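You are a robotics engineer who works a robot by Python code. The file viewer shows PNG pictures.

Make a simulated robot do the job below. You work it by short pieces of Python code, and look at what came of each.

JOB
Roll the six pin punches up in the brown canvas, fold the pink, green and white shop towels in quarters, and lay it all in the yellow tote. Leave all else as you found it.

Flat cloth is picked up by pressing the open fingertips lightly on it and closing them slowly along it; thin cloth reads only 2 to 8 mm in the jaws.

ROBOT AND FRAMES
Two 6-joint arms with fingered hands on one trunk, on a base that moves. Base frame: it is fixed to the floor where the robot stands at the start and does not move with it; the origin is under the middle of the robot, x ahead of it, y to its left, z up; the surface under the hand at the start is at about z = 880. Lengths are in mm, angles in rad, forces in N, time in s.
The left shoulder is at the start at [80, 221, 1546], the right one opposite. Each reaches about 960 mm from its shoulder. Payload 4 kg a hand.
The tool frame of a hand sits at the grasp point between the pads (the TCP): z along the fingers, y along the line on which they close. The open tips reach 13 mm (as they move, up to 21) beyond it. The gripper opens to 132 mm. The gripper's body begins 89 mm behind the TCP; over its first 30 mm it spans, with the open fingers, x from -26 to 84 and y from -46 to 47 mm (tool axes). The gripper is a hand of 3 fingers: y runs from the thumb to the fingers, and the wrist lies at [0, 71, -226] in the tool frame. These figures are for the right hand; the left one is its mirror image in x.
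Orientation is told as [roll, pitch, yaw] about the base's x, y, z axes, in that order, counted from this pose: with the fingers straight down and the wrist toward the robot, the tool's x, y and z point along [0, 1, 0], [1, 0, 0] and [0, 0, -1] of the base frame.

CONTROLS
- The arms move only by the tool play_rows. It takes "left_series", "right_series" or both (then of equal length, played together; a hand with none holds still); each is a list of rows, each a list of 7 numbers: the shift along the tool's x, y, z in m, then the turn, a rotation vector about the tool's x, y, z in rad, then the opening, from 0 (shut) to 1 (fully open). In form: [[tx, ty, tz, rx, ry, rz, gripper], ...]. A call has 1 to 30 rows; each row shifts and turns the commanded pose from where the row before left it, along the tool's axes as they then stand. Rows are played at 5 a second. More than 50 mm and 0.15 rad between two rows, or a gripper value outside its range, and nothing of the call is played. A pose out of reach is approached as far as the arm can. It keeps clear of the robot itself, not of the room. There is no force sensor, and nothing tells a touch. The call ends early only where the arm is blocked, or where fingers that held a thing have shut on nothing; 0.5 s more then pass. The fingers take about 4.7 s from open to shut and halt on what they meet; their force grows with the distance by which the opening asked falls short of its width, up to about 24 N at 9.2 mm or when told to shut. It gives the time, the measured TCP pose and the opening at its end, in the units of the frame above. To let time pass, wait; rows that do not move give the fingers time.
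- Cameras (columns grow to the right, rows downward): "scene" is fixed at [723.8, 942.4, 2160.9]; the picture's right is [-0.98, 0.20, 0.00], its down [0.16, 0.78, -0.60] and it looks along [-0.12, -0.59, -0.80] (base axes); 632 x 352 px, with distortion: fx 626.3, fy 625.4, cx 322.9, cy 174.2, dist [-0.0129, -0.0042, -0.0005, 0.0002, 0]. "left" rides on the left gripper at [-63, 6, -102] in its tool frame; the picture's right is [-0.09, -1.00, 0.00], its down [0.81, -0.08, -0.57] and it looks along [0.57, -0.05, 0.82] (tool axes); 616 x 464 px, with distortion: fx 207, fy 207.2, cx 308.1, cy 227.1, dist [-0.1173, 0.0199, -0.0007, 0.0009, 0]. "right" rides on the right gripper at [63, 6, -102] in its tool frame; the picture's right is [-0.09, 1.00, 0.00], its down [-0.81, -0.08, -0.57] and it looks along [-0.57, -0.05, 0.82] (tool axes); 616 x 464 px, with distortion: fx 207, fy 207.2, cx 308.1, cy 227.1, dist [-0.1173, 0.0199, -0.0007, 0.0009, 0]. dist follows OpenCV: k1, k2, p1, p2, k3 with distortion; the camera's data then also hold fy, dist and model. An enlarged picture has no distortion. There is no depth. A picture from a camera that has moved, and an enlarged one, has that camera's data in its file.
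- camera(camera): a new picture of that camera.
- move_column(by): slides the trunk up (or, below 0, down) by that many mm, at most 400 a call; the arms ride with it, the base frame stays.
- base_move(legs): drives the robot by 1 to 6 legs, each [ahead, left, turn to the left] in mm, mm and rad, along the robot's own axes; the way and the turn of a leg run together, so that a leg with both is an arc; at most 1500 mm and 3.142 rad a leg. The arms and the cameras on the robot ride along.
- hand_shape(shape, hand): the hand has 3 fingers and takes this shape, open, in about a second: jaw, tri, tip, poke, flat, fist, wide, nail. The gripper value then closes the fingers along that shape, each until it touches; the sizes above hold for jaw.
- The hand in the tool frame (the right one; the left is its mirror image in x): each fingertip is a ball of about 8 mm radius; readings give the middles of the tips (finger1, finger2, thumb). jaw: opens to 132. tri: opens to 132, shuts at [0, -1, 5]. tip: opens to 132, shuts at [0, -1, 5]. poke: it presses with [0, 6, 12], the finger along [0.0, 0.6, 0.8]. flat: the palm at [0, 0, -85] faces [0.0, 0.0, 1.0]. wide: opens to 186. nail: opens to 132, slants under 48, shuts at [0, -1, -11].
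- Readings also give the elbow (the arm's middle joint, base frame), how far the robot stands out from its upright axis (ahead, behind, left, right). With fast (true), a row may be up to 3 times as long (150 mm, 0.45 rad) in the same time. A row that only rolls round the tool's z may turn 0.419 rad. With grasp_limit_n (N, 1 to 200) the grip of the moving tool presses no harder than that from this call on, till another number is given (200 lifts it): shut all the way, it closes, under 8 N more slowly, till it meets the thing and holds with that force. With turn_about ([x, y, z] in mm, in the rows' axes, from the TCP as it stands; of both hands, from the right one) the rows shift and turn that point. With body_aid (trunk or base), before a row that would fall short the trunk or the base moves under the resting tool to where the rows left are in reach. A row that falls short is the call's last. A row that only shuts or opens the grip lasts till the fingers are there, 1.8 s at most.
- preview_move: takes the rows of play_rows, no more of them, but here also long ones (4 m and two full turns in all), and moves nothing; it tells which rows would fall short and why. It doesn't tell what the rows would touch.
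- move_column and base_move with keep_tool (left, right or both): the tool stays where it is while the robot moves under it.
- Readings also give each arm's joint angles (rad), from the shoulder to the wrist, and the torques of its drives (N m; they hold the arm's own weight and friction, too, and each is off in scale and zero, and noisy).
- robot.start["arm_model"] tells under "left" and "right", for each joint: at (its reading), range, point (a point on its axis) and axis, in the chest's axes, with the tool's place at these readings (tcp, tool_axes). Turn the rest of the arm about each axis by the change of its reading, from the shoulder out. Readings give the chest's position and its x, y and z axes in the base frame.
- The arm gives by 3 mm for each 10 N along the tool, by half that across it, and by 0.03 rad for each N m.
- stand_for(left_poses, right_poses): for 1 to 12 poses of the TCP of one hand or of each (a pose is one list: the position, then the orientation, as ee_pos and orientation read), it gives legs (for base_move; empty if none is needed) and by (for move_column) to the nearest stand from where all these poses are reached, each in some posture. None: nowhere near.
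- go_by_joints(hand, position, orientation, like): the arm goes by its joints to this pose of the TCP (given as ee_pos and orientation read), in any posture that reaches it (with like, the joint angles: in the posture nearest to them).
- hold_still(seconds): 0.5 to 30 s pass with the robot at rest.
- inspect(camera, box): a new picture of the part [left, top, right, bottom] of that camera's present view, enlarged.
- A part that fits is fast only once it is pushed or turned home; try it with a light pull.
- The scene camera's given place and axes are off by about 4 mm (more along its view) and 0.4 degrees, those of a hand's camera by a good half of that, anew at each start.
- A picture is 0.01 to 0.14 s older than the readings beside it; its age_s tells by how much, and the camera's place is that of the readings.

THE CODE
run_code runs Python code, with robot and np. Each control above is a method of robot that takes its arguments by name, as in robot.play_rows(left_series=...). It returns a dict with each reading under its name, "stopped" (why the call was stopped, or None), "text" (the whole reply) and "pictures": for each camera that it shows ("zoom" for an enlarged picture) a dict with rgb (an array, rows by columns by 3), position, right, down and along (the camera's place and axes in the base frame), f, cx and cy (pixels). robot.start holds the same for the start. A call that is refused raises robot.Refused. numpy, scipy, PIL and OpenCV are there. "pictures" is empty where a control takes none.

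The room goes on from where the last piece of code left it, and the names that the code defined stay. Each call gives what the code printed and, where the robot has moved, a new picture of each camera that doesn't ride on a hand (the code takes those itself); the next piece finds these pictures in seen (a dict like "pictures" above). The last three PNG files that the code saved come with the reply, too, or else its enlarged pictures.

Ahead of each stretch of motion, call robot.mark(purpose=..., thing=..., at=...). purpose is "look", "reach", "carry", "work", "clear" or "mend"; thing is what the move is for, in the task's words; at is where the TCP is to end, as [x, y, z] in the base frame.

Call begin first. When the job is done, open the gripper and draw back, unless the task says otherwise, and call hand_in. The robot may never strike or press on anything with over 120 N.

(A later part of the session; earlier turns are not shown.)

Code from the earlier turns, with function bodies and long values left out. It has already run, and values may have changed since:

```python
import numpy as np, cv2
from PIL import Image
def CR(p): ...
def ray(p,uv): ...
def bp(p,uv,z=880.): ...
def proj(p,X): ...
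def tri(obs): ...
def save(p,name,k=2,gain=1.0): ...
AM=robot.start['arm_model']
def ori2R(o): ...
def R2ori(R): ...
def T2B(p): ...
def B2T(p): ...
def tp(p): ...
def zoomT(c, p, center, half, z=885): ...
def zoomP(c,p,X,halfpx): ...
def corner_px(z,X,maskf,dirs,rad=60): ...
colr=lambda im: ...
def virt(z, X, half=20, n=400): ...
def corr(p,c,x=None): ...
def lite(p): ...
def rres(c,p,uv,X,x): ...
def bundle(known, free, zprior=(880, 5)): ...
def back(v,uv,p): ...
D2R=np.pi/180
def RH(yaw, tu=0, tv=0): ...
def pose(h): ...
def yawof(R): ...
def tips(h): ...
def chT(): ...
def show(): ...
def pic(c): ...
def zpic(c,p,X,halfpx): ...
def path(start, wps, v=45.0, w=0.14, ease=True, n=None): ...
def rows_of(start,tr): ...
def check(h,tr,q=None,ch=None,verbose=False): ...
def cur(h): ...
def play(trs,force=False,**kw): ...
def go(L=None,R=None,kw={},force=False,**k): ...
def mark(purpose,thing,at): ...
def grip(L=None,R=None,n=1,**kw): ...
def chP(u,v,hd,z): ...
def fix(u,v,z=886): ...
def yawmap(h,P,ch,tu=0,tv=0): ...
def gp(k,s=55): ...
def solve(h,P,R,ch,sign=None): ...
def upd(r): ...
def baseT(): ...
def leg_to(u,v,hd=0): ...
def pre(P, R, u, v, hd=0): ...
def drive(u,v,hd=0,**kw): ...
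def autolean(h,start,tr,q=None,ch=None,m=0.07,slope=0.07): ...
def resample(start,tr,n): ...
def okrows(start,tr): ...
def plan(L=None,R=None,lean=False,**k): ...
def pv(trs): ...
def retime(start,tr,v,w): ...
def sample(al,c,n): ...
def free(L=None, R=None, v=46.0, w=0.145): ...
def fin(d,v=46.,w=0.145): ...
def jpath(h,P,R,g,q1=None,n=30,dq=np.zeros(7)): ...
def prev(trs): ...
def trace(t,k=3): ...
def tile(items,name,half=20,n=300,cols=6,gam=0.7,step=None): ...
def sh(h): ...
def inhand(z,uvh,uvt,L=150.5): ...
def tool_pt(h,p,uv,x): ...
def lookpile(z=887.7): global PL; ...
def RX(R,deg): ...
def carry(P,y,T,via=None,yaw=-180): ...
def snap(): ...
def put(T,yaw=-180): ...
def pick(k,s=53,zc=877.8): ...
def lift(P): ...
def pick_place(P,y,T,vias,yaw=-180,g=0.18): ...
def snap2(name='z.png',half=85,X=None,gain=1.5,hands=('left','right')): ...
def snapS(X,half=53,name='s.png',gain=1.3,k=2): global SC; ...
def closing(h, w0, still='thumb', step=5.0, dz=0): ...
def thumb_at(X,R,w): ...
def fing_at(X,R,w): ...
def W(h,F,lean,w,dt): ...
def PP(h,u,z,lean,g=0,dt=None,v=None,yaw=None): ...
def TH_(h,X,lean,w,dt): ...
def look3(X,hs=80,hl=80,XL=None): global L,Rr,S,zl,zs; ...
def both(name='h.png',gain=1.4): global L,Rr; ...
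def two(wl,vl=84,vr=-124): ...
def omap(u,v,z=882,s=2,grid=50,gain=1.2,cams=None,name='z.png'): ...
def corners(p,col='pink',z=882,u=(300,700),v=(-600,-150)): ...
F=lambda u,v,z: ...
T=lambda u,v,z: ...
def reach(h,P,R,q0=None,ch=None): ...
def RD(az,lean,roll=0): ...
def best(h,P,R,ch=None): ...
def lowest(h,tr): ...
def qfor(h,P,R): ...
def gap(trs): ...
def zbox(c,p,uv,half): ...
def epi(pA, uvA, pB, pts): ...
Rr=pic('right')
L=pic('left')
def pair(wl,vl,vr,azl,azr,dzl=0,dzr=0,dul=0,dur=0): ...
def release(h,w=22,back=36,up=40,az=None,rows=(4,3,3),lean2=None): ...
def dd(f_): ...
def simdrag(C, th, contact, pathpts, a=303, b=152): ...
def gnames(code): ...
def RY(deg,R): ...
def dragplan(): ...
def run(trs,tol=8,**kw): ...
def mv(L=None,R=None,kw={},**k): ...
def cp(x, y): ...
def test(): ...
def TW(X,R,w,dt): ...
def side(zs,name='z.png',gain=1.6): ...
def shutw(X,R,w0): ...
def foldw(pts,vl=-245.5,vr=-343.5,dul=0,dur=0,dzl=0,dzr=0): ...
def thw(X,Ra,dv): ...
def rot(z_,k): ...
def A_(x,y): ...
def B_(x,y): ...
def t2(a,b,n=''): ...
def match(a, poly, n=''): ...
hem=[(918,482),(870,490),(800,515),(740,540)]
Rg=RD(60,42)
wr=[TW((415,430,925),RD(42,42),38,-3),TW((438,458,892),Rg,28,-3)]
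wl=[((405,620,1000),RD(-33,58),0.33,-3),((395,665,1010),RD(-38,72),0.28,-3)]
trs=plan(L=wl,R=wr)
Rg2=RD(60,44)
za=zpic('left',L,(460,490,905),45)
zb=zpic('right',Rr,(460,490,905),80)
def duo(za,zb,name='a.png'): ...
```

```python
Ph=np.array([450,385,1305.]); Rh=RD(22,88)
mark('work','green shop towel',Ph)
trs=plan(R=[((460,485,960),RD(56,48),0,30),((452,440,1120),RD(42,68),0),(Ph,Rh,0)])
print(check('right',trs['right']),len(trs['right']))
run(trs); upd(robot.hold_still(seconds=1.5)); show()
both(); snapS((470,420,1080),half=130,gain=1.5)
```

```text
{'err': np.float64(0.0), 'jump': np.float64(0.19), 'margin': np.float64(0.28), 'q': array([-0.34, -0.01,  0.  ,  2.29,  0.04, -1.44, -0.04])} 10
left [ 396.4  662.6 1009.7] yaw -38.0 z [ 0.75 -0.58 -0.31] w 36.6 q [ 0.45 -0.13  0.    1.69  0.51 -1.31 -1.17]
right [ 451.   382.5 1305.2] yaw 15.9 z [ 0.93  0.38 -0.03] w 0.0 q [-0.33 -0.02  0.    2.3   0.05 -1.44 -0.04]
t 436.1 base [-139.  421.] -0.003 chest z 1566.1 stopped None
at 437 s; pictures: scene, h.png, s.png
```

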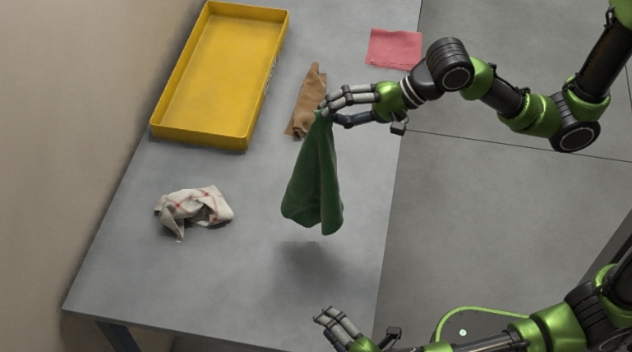

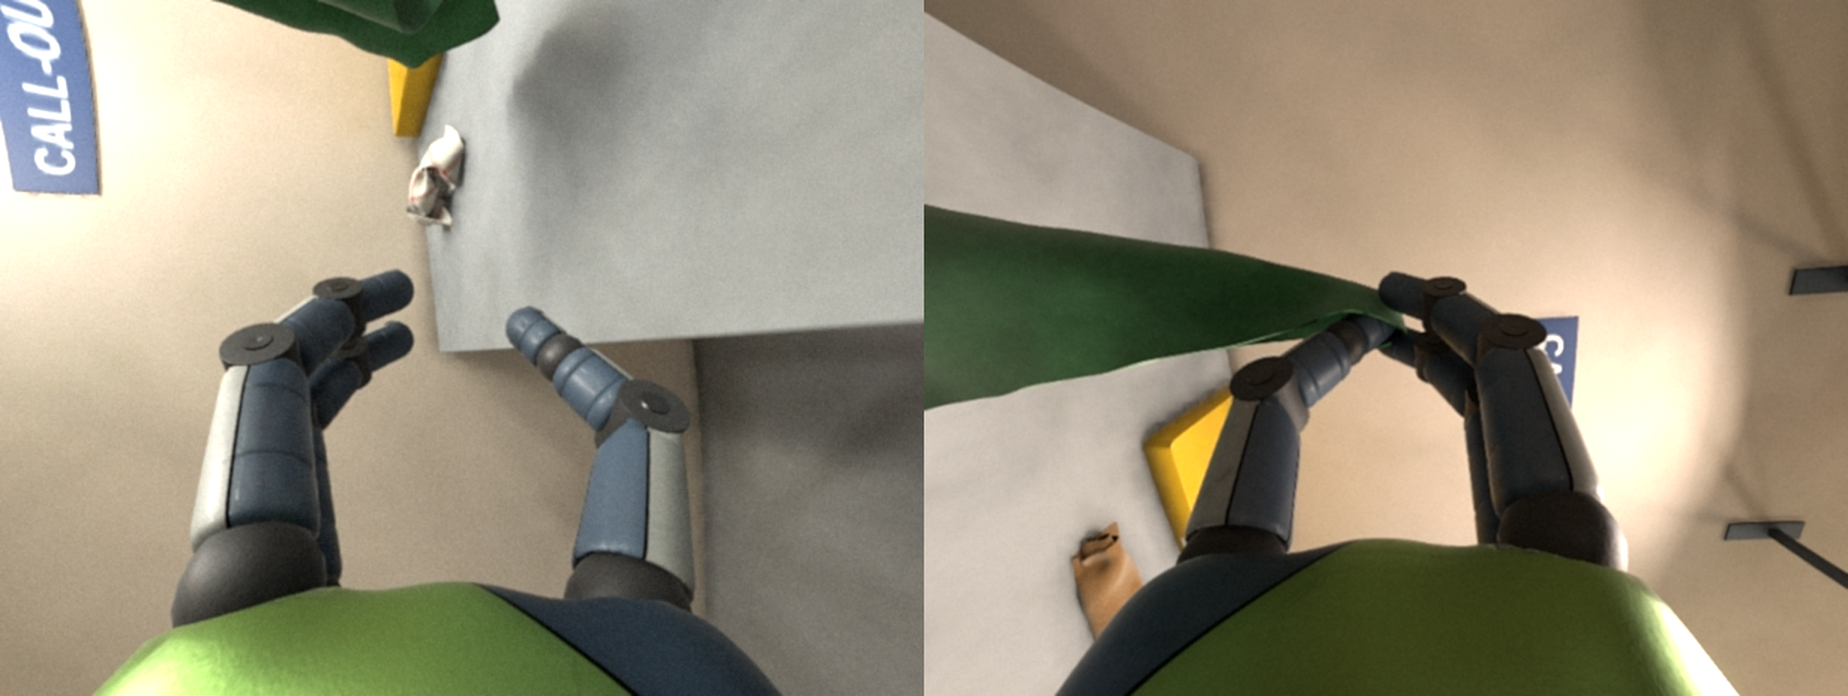

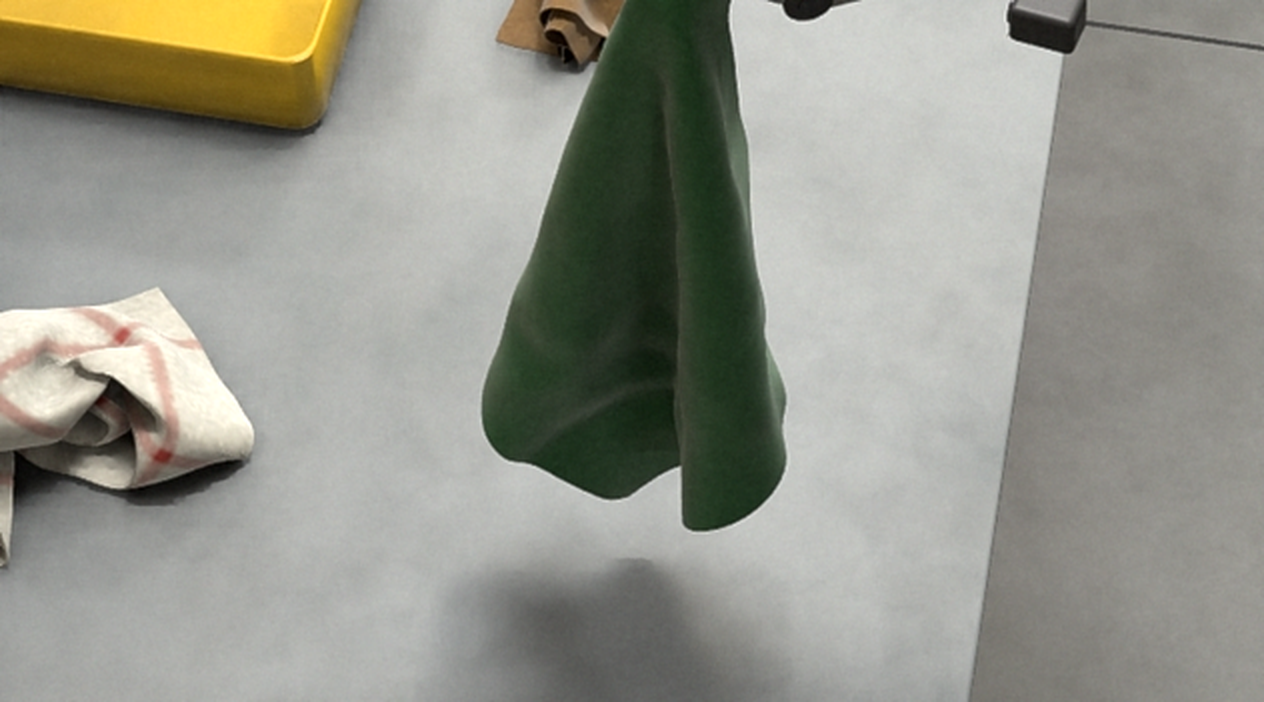

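```python
mark('reach','green shop towel',(330,440,1030))
trs=plan(L=[((340,540,1022),RD(-36,80),0.26),((325,440,1030),RD(-35,85),0.25)])
print(check('left',trs['left']),len(trs['left']))
run(trs); show()
L=pic('left'); S=pic('scene')
Image.fromarray(np.clip(rot(L,-1)*1.6,0,255).astype(np.uint8)).resize((928,1232),Image.LANCZOS).save('a.png')
snapS((460,400,1080),half=110,gain=1.6)
```

```text
{'err': np.float64(0.0), 'jump': np.float64(0.24), 'margin': np.float64(0.71), 'q': array([-0.34, -0.42,  0.  ,  1.84,  0.31, -0.68, -0.43])} 6
left [ 327.   437.3 1029.5] yaw -37.0 z [ 0.82 -0.57 -0.09] w 33.8 q [-0.37 -0.42  0.    1.84  0.26 -0.67 -0.38]
right [ 451.5  382.2 1305. ] yaw 15.3 z [ 0.93  0.38 -0.03] w 0.0 q [-0.33 -0.02  0.    2.3   0.05 -1.44 -0.04]
t 439.4 base [-139.  421.] -0.003 chest z 1566.1 stopped None
at 440 s; pictures: scene, a.png, s.png
```

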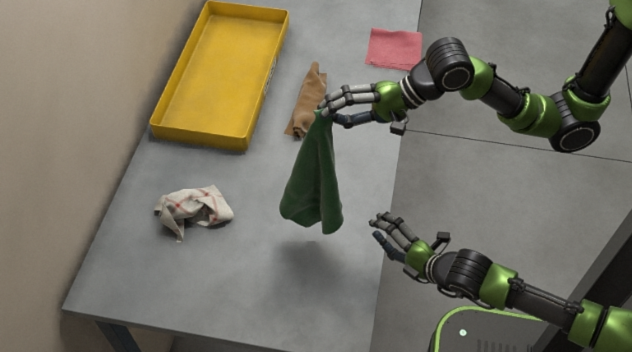

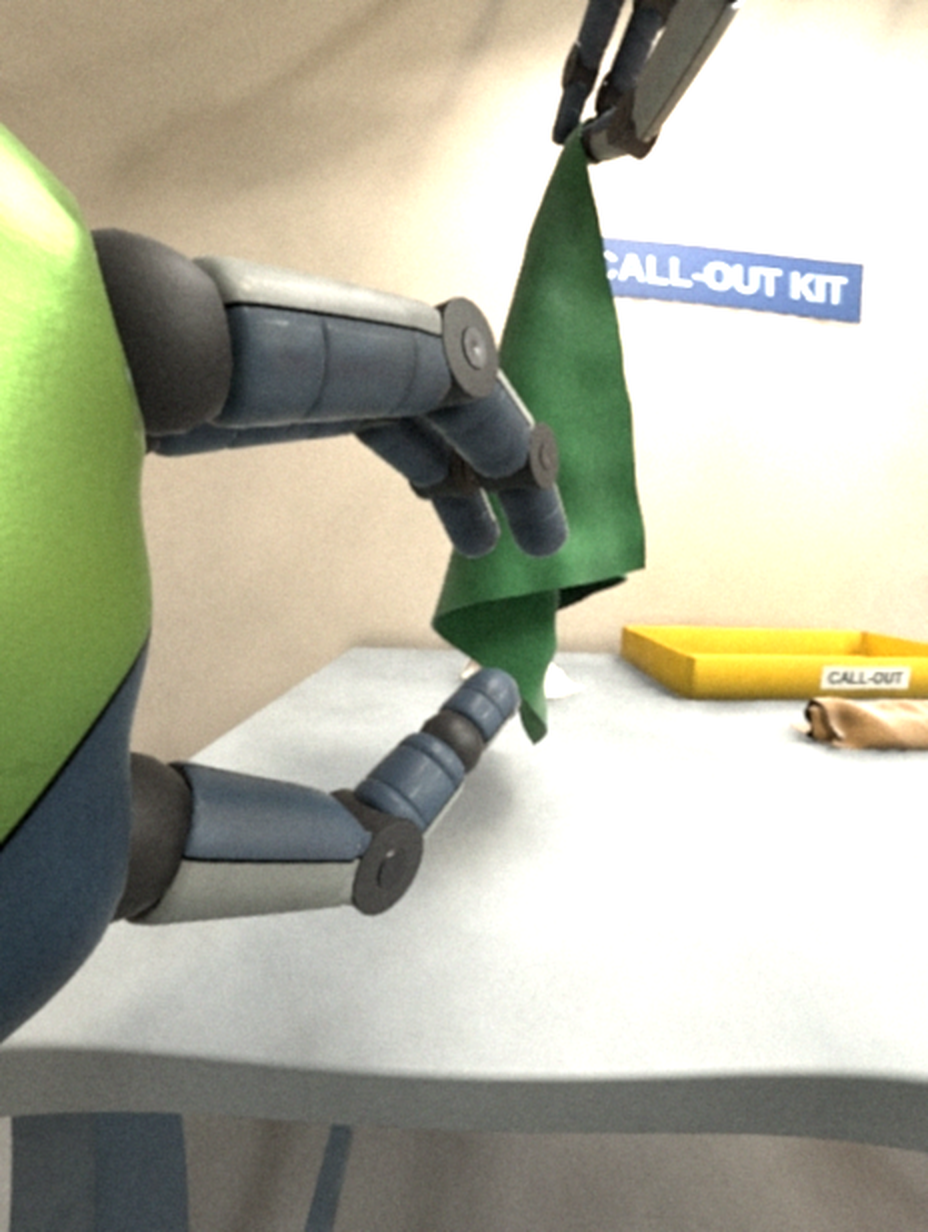

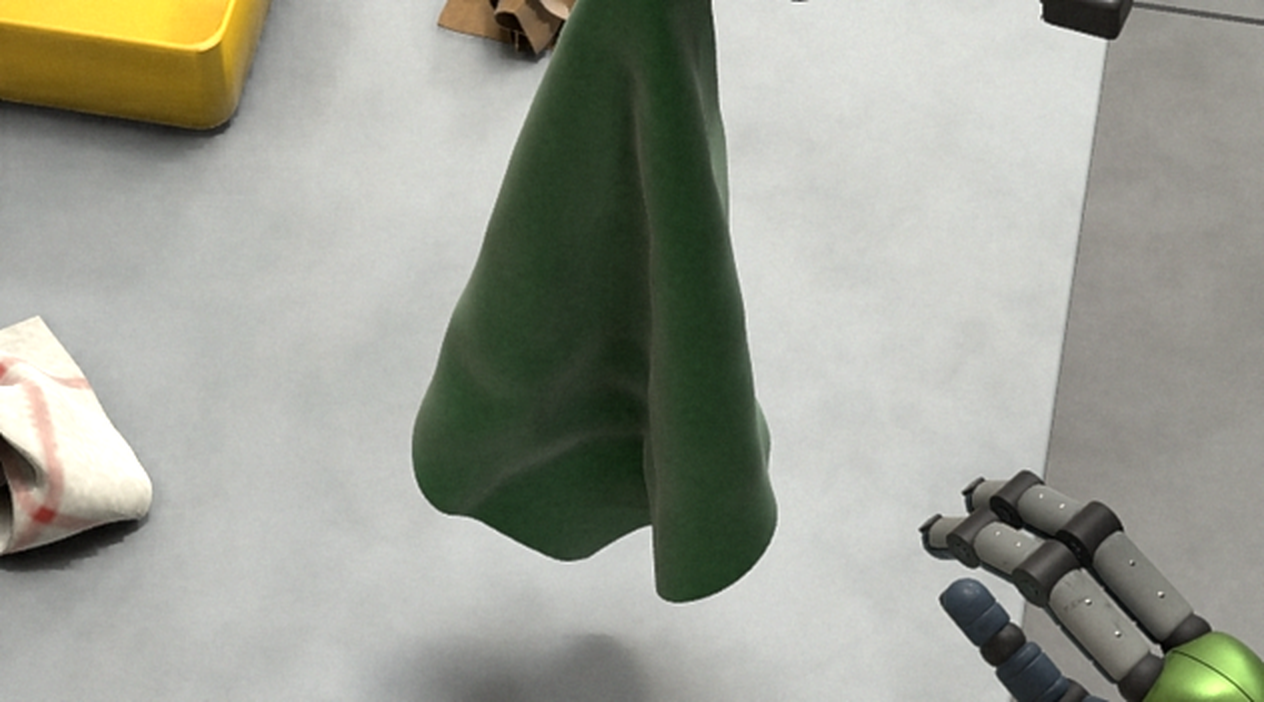

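```python
def Lp(x,y): return (y/2-0.25,463-(x/2-0.25))
zs=zpic('scene',S,(460,400,1080),110)
def Sp(x,y): return (zs,(x/2-0.25,y/2-0.25))
print(CR(S) if False else B2T(S['position']))
for nm,a in (('D',(644,568)),('lobe',(434,622)),('hem1',(560,588)),('hem2',(490,600)),('C',(537,743)),('B',(627,578))):
    o_,d_=ray(L,Lp(*a))
    out=[]
    for t in range(120,330,20):
        X=o_+d_/np.linalg.norm(d_)*t; out.append((X.round().tolist(),round(np.linalg.norm(X-pose('right')[0])),(np.array(proj(zs,X))*2).round().tolist()))
    print(nm); [print('  ',x) for x in out[3:]]
za=zbox('left',L,Lp(580,570),55)
Image.fromarray(np.clip(rot(za,-1)*1.6,0,255).astype(np.uint8)).resize((696,924),Image.LANCZOS).save('a.png')
save(zs,'s.png',k=2,gain=2.2)
```

```text
[-149.72117598 1179.98984736 2159.77650615]
Traceback (most recent call last):
  File "code181", line 6, in <module>
    o_,d_=ray(L,Lp(*a))
    ^^^^^
ValueError: not enough values to unpack (expected 2, got 1)
at 440 s; pictures: 899_zoom.png
```

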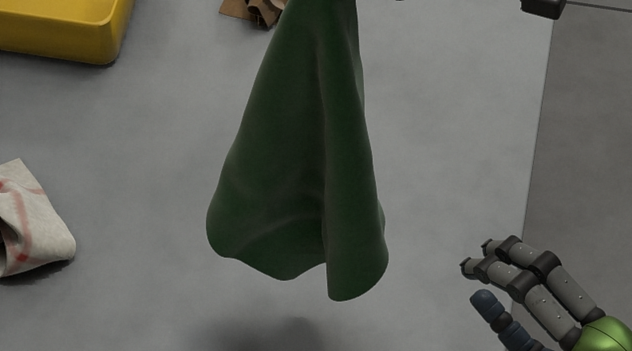

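```python
dd(ray); dd(epi); dd(pic); dd(CR)
print(L['position'],S['position'])
def along(p,uv,ts,zs=None,ref=None):
    o_=np.array(p['position'],float); d_=np.array(ray(p,uv)).ravel(); d_=d_/np.linalg.norm(d_)
    for t in ts:
        X=o_+d_*t; print('  ',X.round(), round(np.linalg.norm(X-ref)) if ref is not None else '', (np.array(proj(zs,X)).ravel()*2).round() if zs is not None else '')
for nm,a in (('D',(644,568)),('lobe',(434,622)),('hem1',(560,588)),('C',(537,743)),('B',(627,578))):
    print(nm); along(L,Lp(*a),range(190,300,20),zs,pose('right')[0])
za=zbox('left',L,Lp(580,570),55)
Image.fromarray(np.clip(rot(za,-1)*1.6,0,255).astype(np.uint8)).resize((696,924),Image.LANCZOS).save('a.png')
save(zs,'s.png',k=2,gain=2.2)
```

```text
== ray
KD + NULL p CALL1 UNPACK_SEQUENCE2 K, D np array uv float CALL2 reshape + NULL|self -1 1 2 CALL3 uv cv2 undistortPointsIter uv, K D None None (3, 100, 1e-09) CALL6 reshape + NULL|self -1 2 CALL2 n np c_ n np ones len + NULL n CALL1 CALL1 BUILD_TUPLE2 BINARY_SUBSCR CR + NULL p CALL1 @ d d np linalg norm + NULL|self d 1 True ('axis', 'keepdims') CALL_KW3 / RETURN_VALUE
== epi
ray + NULL pA, uvA CALL2 0 BINARY_SUBSCR d np array + NULL|self pA 'position' BINARY_SUBSCR CALL1 o np arange + NULL|self 60 900 0.5 CALL3 t, o t None None BUILD_SLICE2 None BUILD_TUPLE2 BINARY_SUBSCR d * + X proj + NULL pB, X CALL2 u np array + NULL|self pts float CALL2 pts np concatenate + NULL|self zip + NULL pts None -1 BINARY_SLICE pts 1 None BINARY_SLICE CALL2 GET_ITER a b SWAP3 BUILD_LIST0 SWAP2 GET_ITER to L2 UNPACK_SEQUENCE2 a, b np linspace + NULL|self a, b 60 CALL3 LIST_APPEND2 to L1 END_FOR POP_TOP SWAP3 b a CALL1 seg np linalg norm + NULL|self u None None BUILD_SLICE2 None BUILD_TUPLE2 BINARY_SUBSCR seg None BINARY_SUBSCR - 2 ('axis',) CALL_KW2 min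 + NULL|self 1 CALL1 D, D argmin + NULL|self CALL0 i, X i BINARY_SUBSCR round + NULL|self 1 CALL1 D, i BINARY_SUBSCR round + NULL|self 1 CALL1 BUILD_TUPLE2 RETURN_VALUE SWAP2 POP_TOP SWAP3 b a RERAISE0
== pic
tp + NULL corr + NULL cam + NULL c CALL1 c CALL2 CALL1 RETURN_VALUE
== CR
np array p 'right' BINARY_SUBSCR p 'down' BINARY_SUBSCR p 'along' BINARY_SUBSCR BUILD_LIST3 float CALL2 RETURN_VALUE
[ 207.3814387   441.88879433 1041.23950665] [ 311.05252007 1148.05870937 2159.77650615]
D
   [ 383.  370. 1042.] 272 [849. 380.]
   [ 402.  363. 1042.] 268 [804. 357.]
   [ 420.  355. 1043.] 266 [760. 333.]
   [ 439.  348. 1043.] 265 [716. 310.]
   [ 457.  340. 1043.] 266 [673. 287.]
   [ 476.  332. 1043.] 268 [630. 264.]
lobe
   [ 395.  461. 1015.] 305 [777. 613.]
   [ 414.  463. 1013.] 305 [724. 612.]
   [ 434.  465. 1010.] 307 [671. 612.]
   [ 454.  467. 1007.] 310 [618. 612.]
   [ 474.  469. 1005.] 313 [566. 611.]
   [ 493.  471. 1002.] 319 [514. 611.]
hem1
   [ 393.  404. 1032.] 280 [807. 464.]
   [ 413.  400. 1031.] 277 [758. 448.]
   [ 433.  396. 1030.] 276 [709. 433.]
   [ 452.  392. 1029.] 276 [660. 418.]
   [ 472.  388. 1029.] 277 [612. 403.]
   [ 491.  385. 1028.] 280 [565. 388.]
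C
   [379. 414. 965.] 349 [833. 585.]
   [397. 411. 957.] 354 [788. 582.]
   [415. 408. 949.] 359 [743. 579.]
   [433. 405. 941.] 365 [700. 576.]
   [451. 402. 933.] 373 [657. 573.]
   [469. 399. 925.] 381 [614. 570.]
B
   [ 386.  377. 1038.] 275 [839. 400.]
   [ 405.  370. 1037.] 272 [794. 378.]
   [ 423.  363. 1037.] 270 [749. 356.]
   [ 442.  356. 1037.] 270 [704. 335.]
   [ 461.  349. 1036.] 271 [659. 314.]
   [ 480.  342. 1036.] 273 [616. 293.]
at 440 s; pictures: a.png, s.png
```

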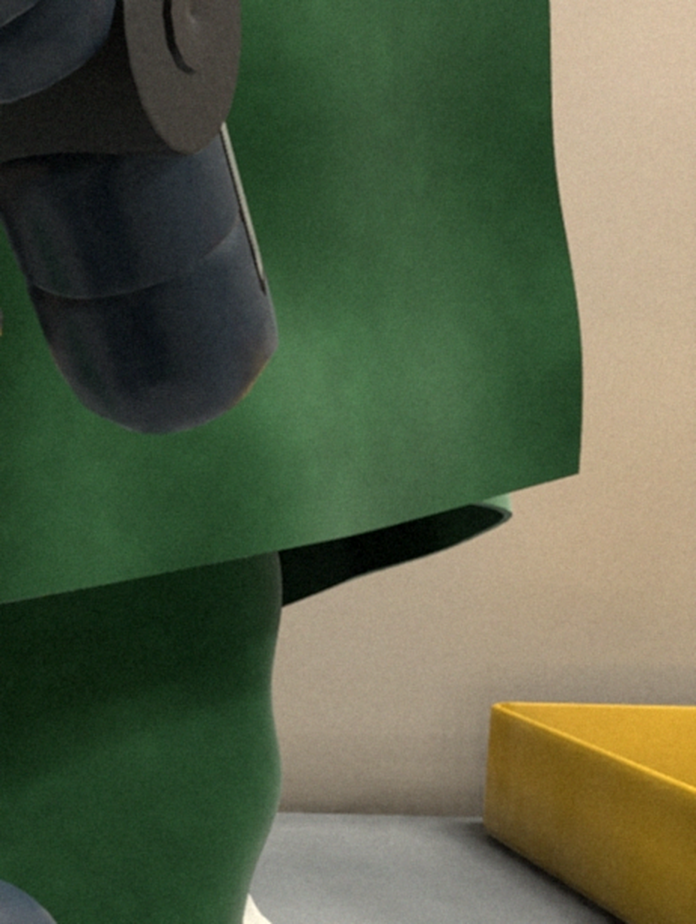

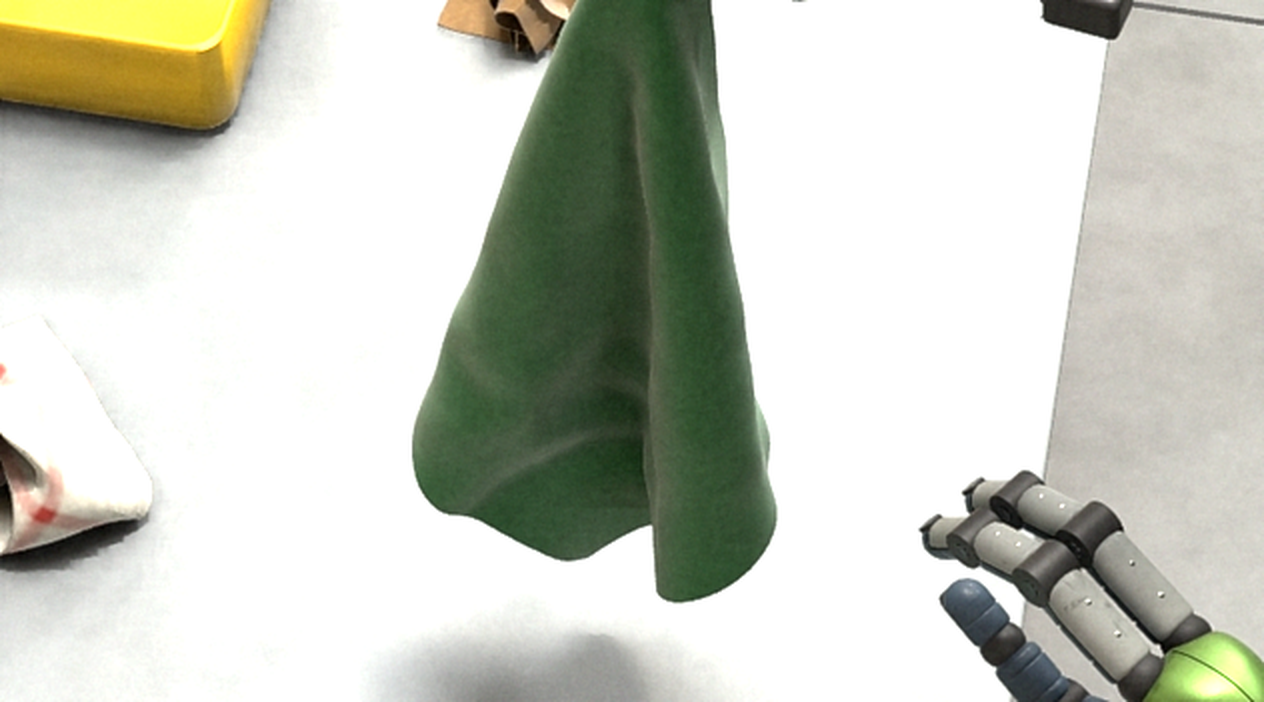

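```python
def flapR(naz,al,be,side=1):
    n=np.array([np.cos(naz*D2R),np.sin(naz*D2R),0]); t=np.array([-n[1],n[0],0])*side; k=np.array([0,0,1.])
    d=np.cos(al*D2R)*t+np.sin(al*D2R)*k
    z=np.cos(be*D2R)*n+np.sin(be*D2R)*d; y=-np.sin(be*D2R)*n+np.cos(be*D2R)*d
    return np.c_[np.cross(y,z),y,z]
def test():
  for azr,v in ((-25,420),(-35,400),(-35,450),(-45,420)):
    Rl=flapR(25+azr-22,20,50); P=np.array([440,v,1050.])-Rl[:,2]*85
    trs=plan(L=[(P,Rl,0.25)],R=[((470,v,1305),RD(azr,88),0)])
    print(azr,v,len(trs['left']),[check(h_,trs[h_]) for h_ in trs],gap(trs)); print(prev(trs))
test()
```

```text
-25 420 12 [{'err': np.float64(243.6), 'jump': np.float64(1.92), 'margin': np.float64(0.0), 'q': array([-1.  ,  0.18,  0.  ,  0.76, -2.15, -1.01,  3.  ])}, {'err': np.float64(0.0), 'jump': np.float64(0.11), 'margin': np.float64(0.27), 'q': array([-0.78,  0.31,  0.  ,  1.85, -0.78, -1.73,  0.9 ])}] 172
left hand would fall short: row 5, 6, 7, 8, 9, 10, 11 (row 5: the arm can't take that pose from this posture; short by 2.0 mm and 0.052 rad; another posture of the arm reaches the last pose; with body_aid the robot looks for a place from which the rows are in reach)
left fingertips at the last pose, as now bent (base frame): [[484.0, 235.0, 1045.0], [490.0, 241.0, 1023.0], [493.0, 188.0, 1023.0]]
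right fingertips at the last pose, as now bent (base frame): [[607.0, 210.0, 1311.0], [589.0, 195.0,
False
-35 400 11 [{'err': np.float64(571.2), 'jump': np.float64(1.6), 'margin': np.float64(0.0), 'q': array([-1.08, -0.03,  0.  ,  0.73,  2.86, -1.1 , -2.39])}, {'err': np.float64(0.0), 'jump': np.float64(0.13), 'margin': np.float64(0.19), 'q': array([-0.77,  0.37,  0.  ,  1.77, -0.85, -1.81,  1.02])}] 172
left hand would fall short: row 6, 7, 8, 9, 10, 11 (row 6: the arm can't take that pose from this posture; short by 6.0 mm and 0.122 rad; another posture of the arm reaches the last pose; with body_aid the robot looks for a place from which the rows are in reach)
left fingertips at the last pose, as now bent (base frame): [[481.0, 231.0, 1045.0], [487.0, 235.0, 1023.0], [481.0, 183.0, 1023.0]]
right fingertips at the last pose, as now bent (base frame): [[600.0, 190.0, 1311.0], [579.0, 178.0, 13
False
-35 450 11 [{'err': np.float64(509.5), 'jump': np.float64(1.11), 'margin': np.float64(0.0), 'q': array([-0.95, -0.11,  0.  ,  0.88,  2.86, -1.  , -2.37])}, {'err': np.float64(0.0), 'jump': np.float64(0.14), 'margin': np.float64(0.18), 'q': array([-0.84,  0.46,  0.  ,  1.63, -0.87, -1.83,  1.1 ])}] 172
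left hand would fall short: row 6, 7, 8, 9, 10, 11 (row 6: the arm can't take that pose from this posture; short by 3.0 mm and 0.122 rad; another posture of the arm reaches the last pose; with body_aid the robot looks for a place from which the rows are in reach)
left fingertips at the last pose, as now bent (base frame): [[500.0, 277.0, 1045.0], [506.0, 282.0, 1023.0], [500.0, 230.0, 1023.0]]
right fingertips at the last pose, as now bent (base frame): [[619.0, 236.0, 1311.0], [598.0, 224.0, 13
False
-45 420 11 [{'err': np.float64(328.4), 'jump': np.float64(0.56), 'margin': np.float64(0.0), 'q': array([-0.82, -0.13,  0.  ,  1.05,  2.86, -0.75, -2.21])}, {'err': np.float64(0.0), 'jump': np.float64(0.15), 'margin': np.float64(0.1), 'q': array([-0.8 ,  0.5 ,  0.  ,  1.56, -0.9 , -1.9 ,  1.2 ])}] 172
left hand would fall short: row 9, 10, 11 (row 9: joint 4 at its end (1 is at the shoulder); short by 5.0 mm and 0.14 rad; another posture of the arm reaches the last pose; with body_aid the robot looks for a place from which the rows are in reach)
left fingertips at the last pose, as now bent (base frame): [[495.0, 262.0, 1045.0], [502.0, 266.0, 1023.0], [487.0, 216.0, 1023.0]]
right fingertips at the last pose, as now bent (base frame): [[608.0, 206.0, 1311.0], [585.0, 197.0, 1307.0], [596.0, 
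False
at 440 s; pictures: scene
```

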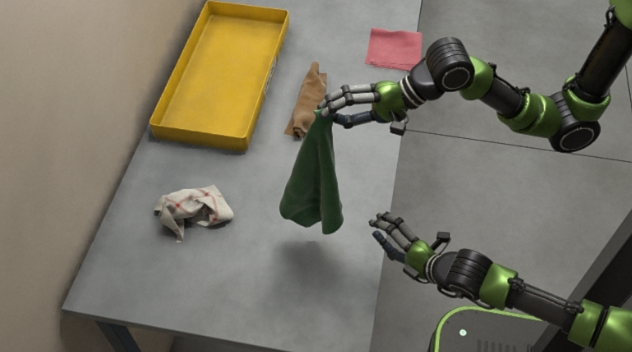

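```python
print(AM['left']['range'])
def sols(h,P,R,ch=None,n=40,seed=0):
    ch=ch or chT(); rs=np.random.RandomState(seed); out=[]
    for i in range(n):
        q=np.array([rs.uniform(-.8,.8),rs.uniform(-.5,.4),0,rs.uniform(1,2),rs.uniform(-2.5,2.5),rs.uniform(-1.8,1.8),rs.uniform(-2.5,2.5)])
        b=reach(h,np.array(P,float),R,q,ch)
        if b[1]<1 and not any(np.abs(b[0]-o_[0]).max()<0.1 for o_ in out): out.append((b[0],b[2]))
    return out
def test():
  for azr,v in ((-25,420),(-35,420),(-45,400)):
    for al,be in ((20,50),(5,50),(20,42)):
      Rl=flapR(25+azr-22,al,be)
      for back in (0,):
        P=np.array([440,v,1060.])-Rl[:,2]*back
        print(azr,v,al,be,back,[(q.round(2).tolist(),round(float(m),2)) for q,m in sols('left',P,Rl,n=16)])
test()
```

```text
[[-1.8675, 1.8675], [-1.15192, 2.16421], [0.0, 0.0], [0.03491, 2.56563], [-2.86234, 2.86234], [-2.00713, 2.00713], [-3.00197, 3.00197]]
-25 420 20 50 0 [([-0.76, 0.1, 0.0, 1.02, 0.88, 0.73, 0.45], 0.99), ([-0.76, 0.1, 0.0, 1.02, -2.26, -0.73, -2.69], 0.31)]
-25 420 5 50 0 [([-0.78, 0.06, 0.0, 1.19, 1.09, 0.65, 0.49], 1.09), ([-0.78, 0.06, 0.0, 1.19, -2.06, -0.65, -2.65], 0.35)]
-25 420 20 42 0 [([-0.7, 0.01, 0.0, 1.16, 0.75, 0.53, 0.54], 1.13), ([-0.7, 0.01, 0.0, 1.16, -2.39, -0.53, -2.6], 0.4)]
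-35 420 20 50 0 [([-0.68, 0.02, 0.0, 1.13, 0.56, 0.56, 0.72], 1.09), ([-0.68, 0.02, 0.0, 1.13, -2.58, -0.56, -2.42], 0.28)]
-35 420 5 50 0 [([-0.7, -0.03, 0.0, 1.28, 0.79, 0.45, 0.75], 1.12), ([-0.7, -0.03, 0.0, 1.28, -2.35, -0.45, -2.4], 0.51)]
-35 420 20 42 0 [([-0.6, -0.05, 0.0, 1.23, 0.19, 0.4, 1.05], 1.1)]
-45 400 20 50 0 [([-0.62, -0.01, 0.0, 1.16, 0.12, 0.49, 1.12], 1.12)]
-45 400 5 50 0 [([-0.64, -0.06, 0.0, 1.31, 0.26, 0.34, 1.24], 1.1)]
-45 400 20 42 0 [([-0.53, -0.06, 0.0, 1.24, 2.73, -0.43, -1.54], 0.13), ([-0.53, -0.06, 0.0, 1.24, -0.41, 0.43, 1.6], 1.1)]
at 440 s; pictures: none, as the robot has not moved
```

```python
Rl=flapR(-27,15,50); Pl=np.array([436,412,1050.])-Rl[:,2]*85
ql=[q for q,m in sols('left',Pl,Rl,n=16) if m>0.7][0]; print(ql.round(2))
dd(fin)
tl=jpath('left',Pl,Rl,0.25,q1=ql)
tr_=path(cur('right'),[((470,420,1305),RD(-30,88),0)],n=30)
trs=fin({'left':tl,'right':tr_})
print(len(trs['left']),gap(trs),lowest('left',trs['left']),check('left',trs['left'])); trace(trs['left'],2); print(prev(trs))
```

```text
[-0.98  0.02  0.    1.07  1.01  0.84  0.47]
== fin
d items + NULL|self CALL0 GET_ITER h t SWAP3 BUILD_MAP0 SWAP2 GET_ITER to L2 UNPACK_SEQUENCE2 h, t h retime + NULL cur + NULL h CALL1 t, v w CALL4 MAP_ADD2 to L1 END_FOR POP_TOP d h t int + NULL np ceil + NULL|self max + NULL <RETURN_GENERATOR POP_TOP .0 GET_ITER to L2 UNPACK_SEQUENCE al, c c -1 BINARY_SUBSCR YIELD_VALUE POP_TOP to L1 END_FOR POP_TOP None INTRINSIC_STOPITERATION_ERROR RERAISE> MAKE_FUNCTION d values + NULL|self CALL0 GET_ITER CALL0 CALL1 CALL1 CALL1 n NOP d items + NULL|self CALL0 GET_ITER h al c SWAP4 BUILD_MAP0 SWAP2 GET_ITER to L5 UNPACK_SEQUENCE2 h UNPACK_SEQUENCE2 al, c h sample + NULL al, c n CALL3 MAP_ADD2 to L4 END_FOR POP_TOP trs al h c all + NULL <RETURN_GENERATOR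 POP_TOP .0 GET_ITER to L2 UNPACK_SEQUENCE h, t okrows + NULL cur + NULL h CALL t CALL YIELD_VALUE POP_TOP to L1 END_FOR POP_TOP None INTRINSIC_STOPITERATION_ERROR RERAISE> MAKE_FUNCTION trs items + NULL|self CALL0 GET_ITER CALL0 CALL1 TO_BOOL to L6 trs RETURN_VALUE n 1 += n to L3 SWAP2 POP_TOP SWAP3 t h RERAISE0 SWAP2 POP_TOP SWAP4 c al h RERAISE0
12 129 952.0 {'err': np.float64(0.0), 'jump': np.float64(0.49), 'margin': np.float64(0.77), 'q': array([-0.98,  0.02,  0.  ,  1.07,  1.01,  0.84,  0.47])}
[(338, 423, 1039), (359, 398, 1055), (373, 383, 1064), (381, 377, 1065), (381, 376, 1058), (371, 379, 1043)]
True
at 440 s; pictures: scene
```

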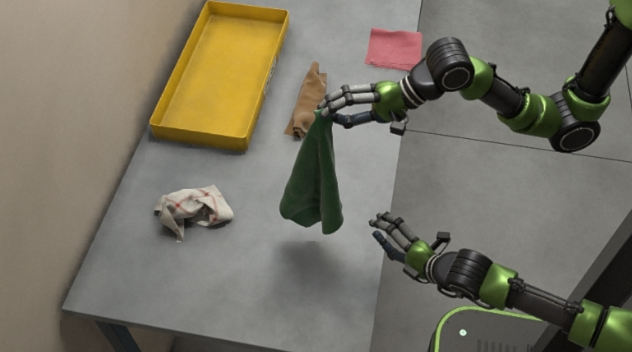

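```python
tl=jpath('left',Pl,Rl,0.25,q1=ql,dq=np.array([0,-0.04,0,0,0,0,0]))
trs=fin({'left':tl,'right':tr_}); trace(trs['left'],2)
mark('reach','green shop towel',Pl)
run(trs); upd(robot.hold_still(seconds=1.5)); show()
L=pic('left'); S=pic('scene')
Image.fromarray(np.clip(rot(L,-1)*1.6,0,255).astype(np.uint8)).resize((928,1232),Image.LANCZOS).save('a.png')
zs=zpic('scene',S,(450,420,1060),80); save(zs,'s.png',k=2,gain=2.0)
```

```text
[(333, 425, 1034), (346, 405, 1041), (358, 394, 1046), (366, 390, 1046), (370, 388, 1043), (366, 385, 1036)]
left [ 360.6  378.3 1032.3] yaw 113.9 z [0.91 0.37 0.2 ] w 33.6 q [-0.99  0.03  0.    1.06  1.01  0.85  0.46]
right [ 470.9  417.  1305.6] yaw -25.4 z [ 0.86 -0.5  -0.04] w 0.0 q [-0.79  0.35  0.    1.81 -0.83 -1.79  0.96]
t 444.8 base [-139.  421.] -0.003 chest z 1566.1 stopped None
at 446 s; pictures: scene, a.png, s.png
```

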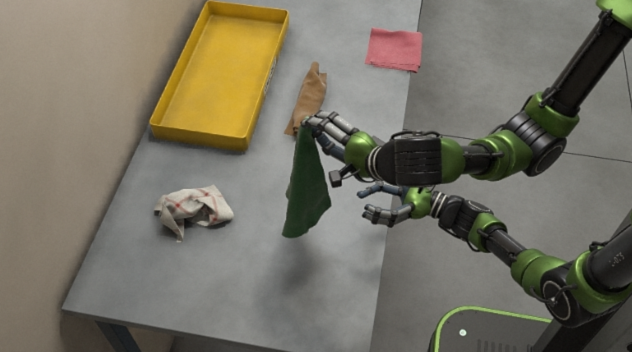

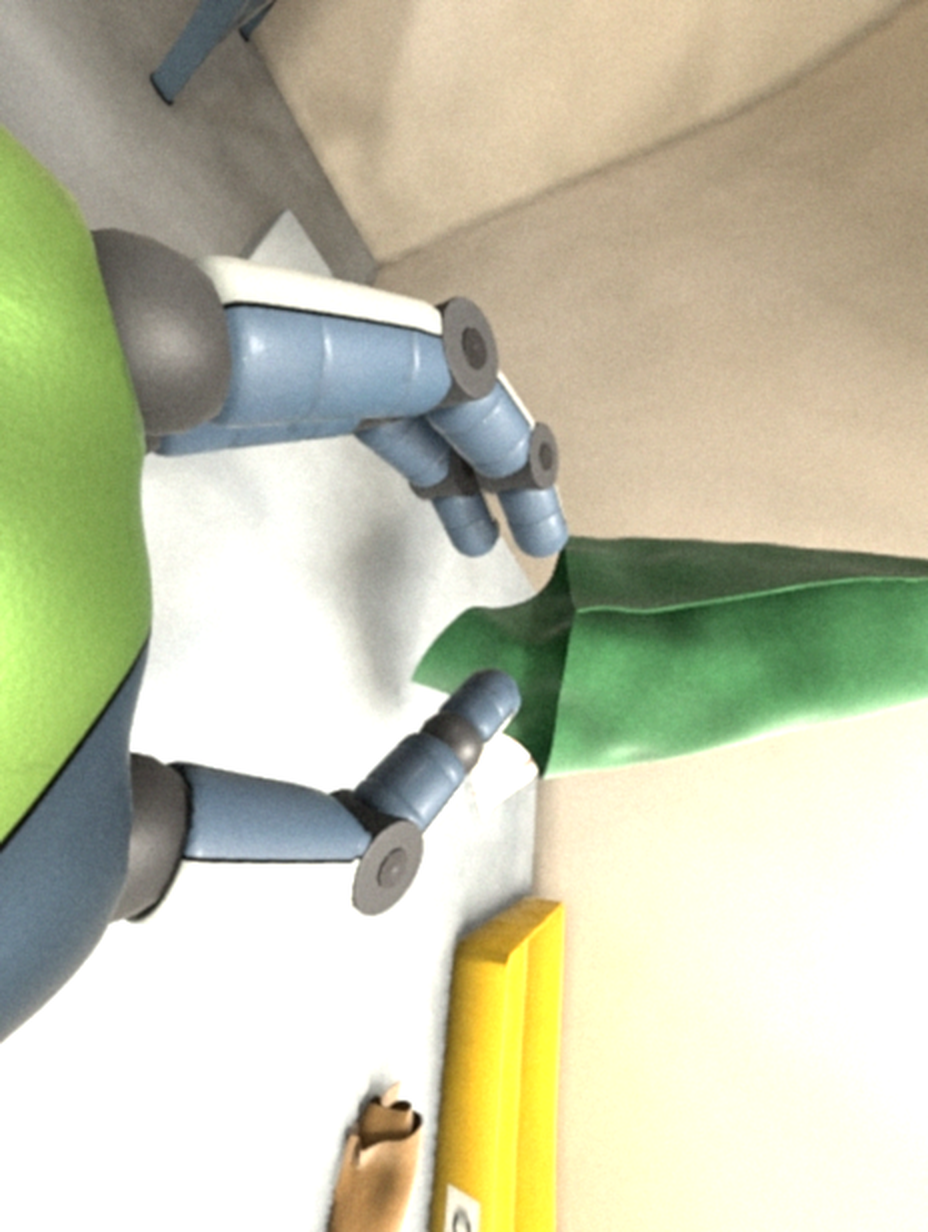

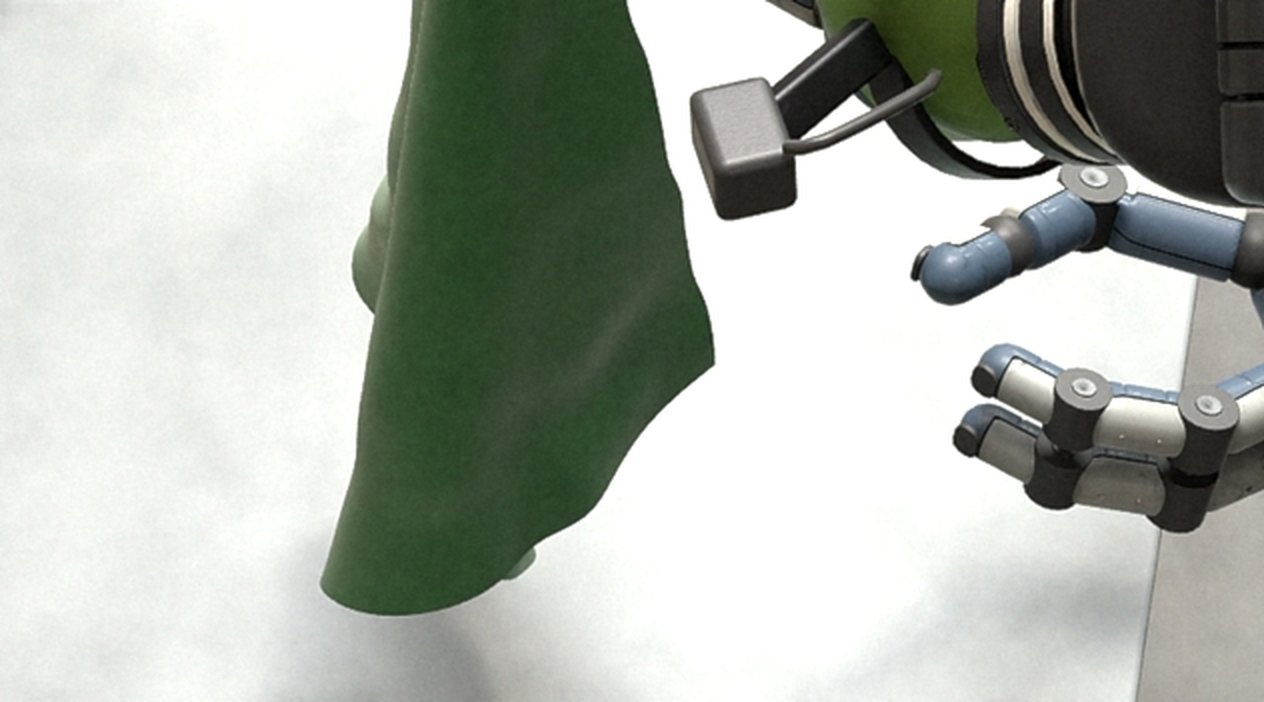

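```python
za=zbox('left',L,Lp(590,640),60)
Image.fromarray(np.clip(rot(za,-1)*1.7,0,255).astype(np.uint8)).resize((928,1232),Image.LANCZOS).save('a.png')
zs=zpic('scene',S,(450,420,1060),80); save(zs,'s.png',k=2,gain=2.0)
Rr=pic('right'); save(Rr,'r.png',k=2,gain=2)
```

```text
at 446 s; pictures: a.png, s.png, r.png
```

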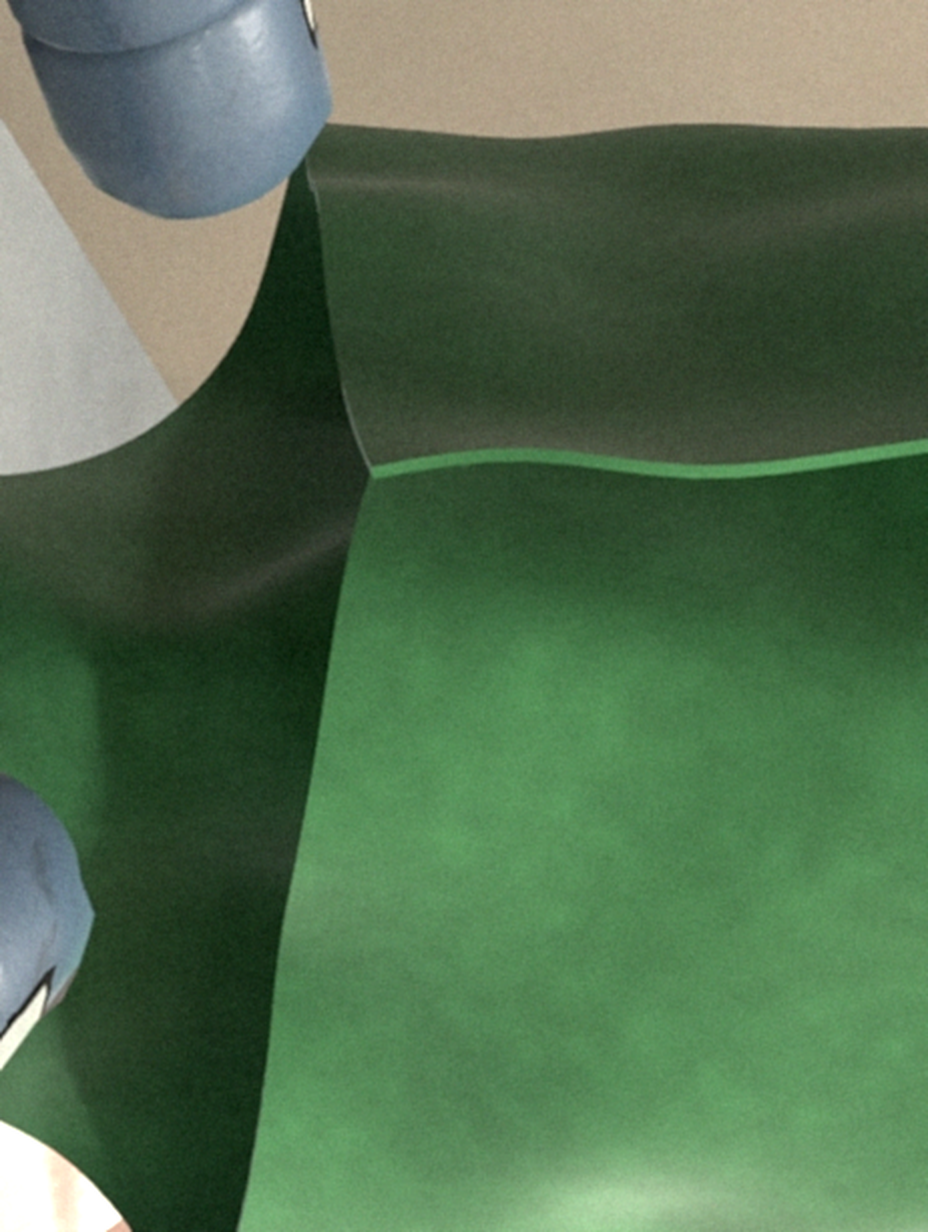

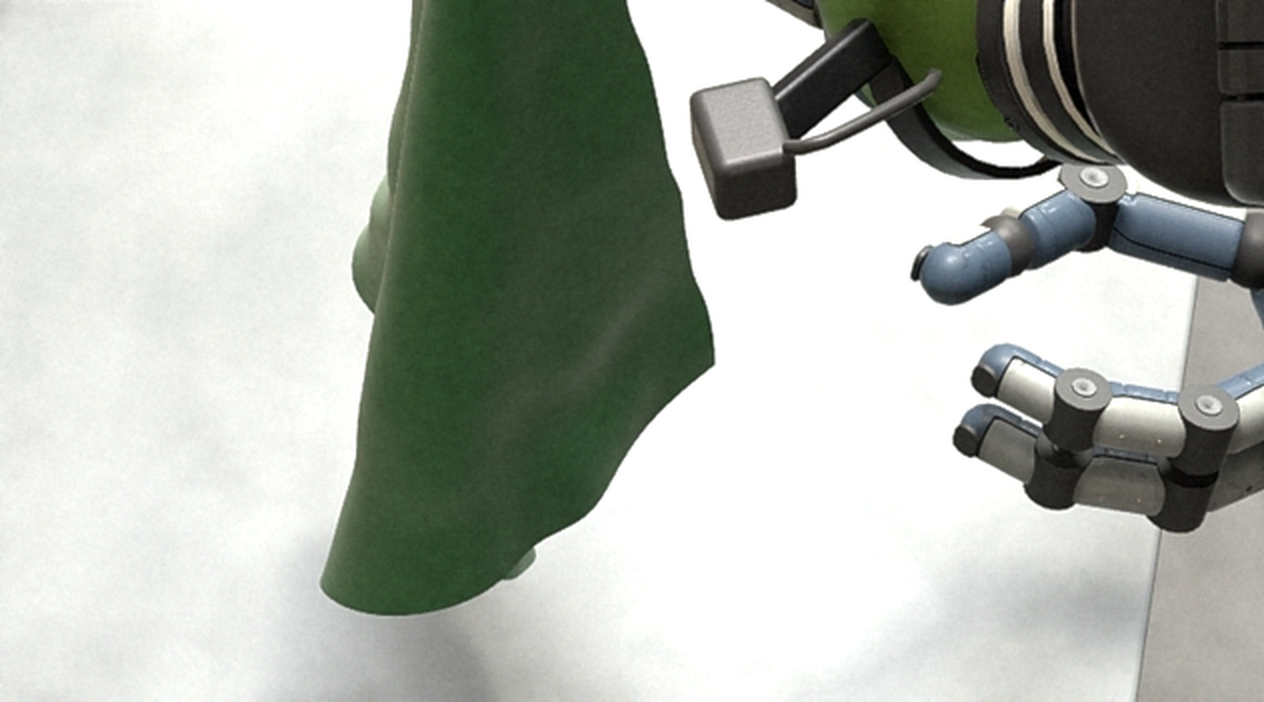

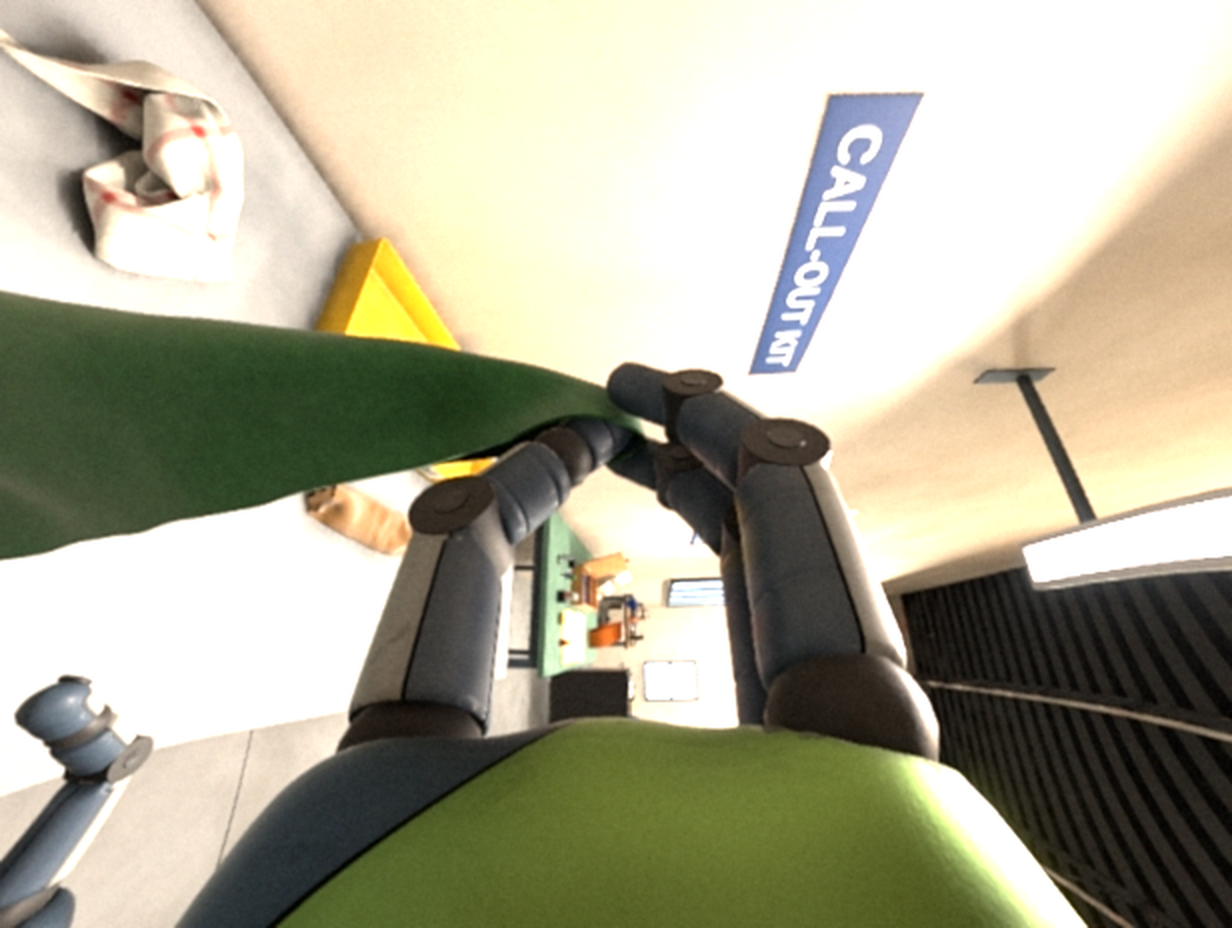

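```python
D=tri([A_(372,472),Sp(714,364)]); print(D); D=D[0]
def sp(pts): return [(x/2-0.25,y/2-0.25) for x,y in pts]
low=sp([(714,364),(660,412),(622,460),(600,502),(560,528),(500,580),(440,610)])
up=sp([(714,364),(711,320),(690,260),(680,190),(660,130),(645,60),(628,0)])
for a in ((350,410),(335,340),(322,240),(312,180)): print('low',epi(za,A_(*a)[1],zs,low))
for a in ((500,455),(700,472),(920,447)): print('up',epi(za,A_(*a)[1],zs,up))
Pc,Rc=pose('left'); print(Rc.T@(D-Pc))
```

```text
(array([ 430.90745171,  408.11346623, 1043.65868276]), [np.float64(0.10683447432566737), np.float64(0.10683447432568688)])
low (array([ 439.4,  418.7, 1040.1]), np.float64(0.3))
low (array([ 446.5,  430.4, 1037.3]), np.float64(0.0))
low (array([ 452.3,  446. , 1034.7]), np.float64(0.3))
low (array([ 464.1,  461.4, 1031.1]), np.float64(0.2))
up (array([ 431.3,  408.8, 1055. ]), np.float64(0.1))
up (array([ 434.3,  406.9, 1071.3]), np.float64(0.3))
up (array([ 437.2,  409. , 1088.7]), np.float64(0.3))
[ 4.47808803  0.69359838 77.09090309]
at 446 s; pictures: none, as the robot has not moved
```

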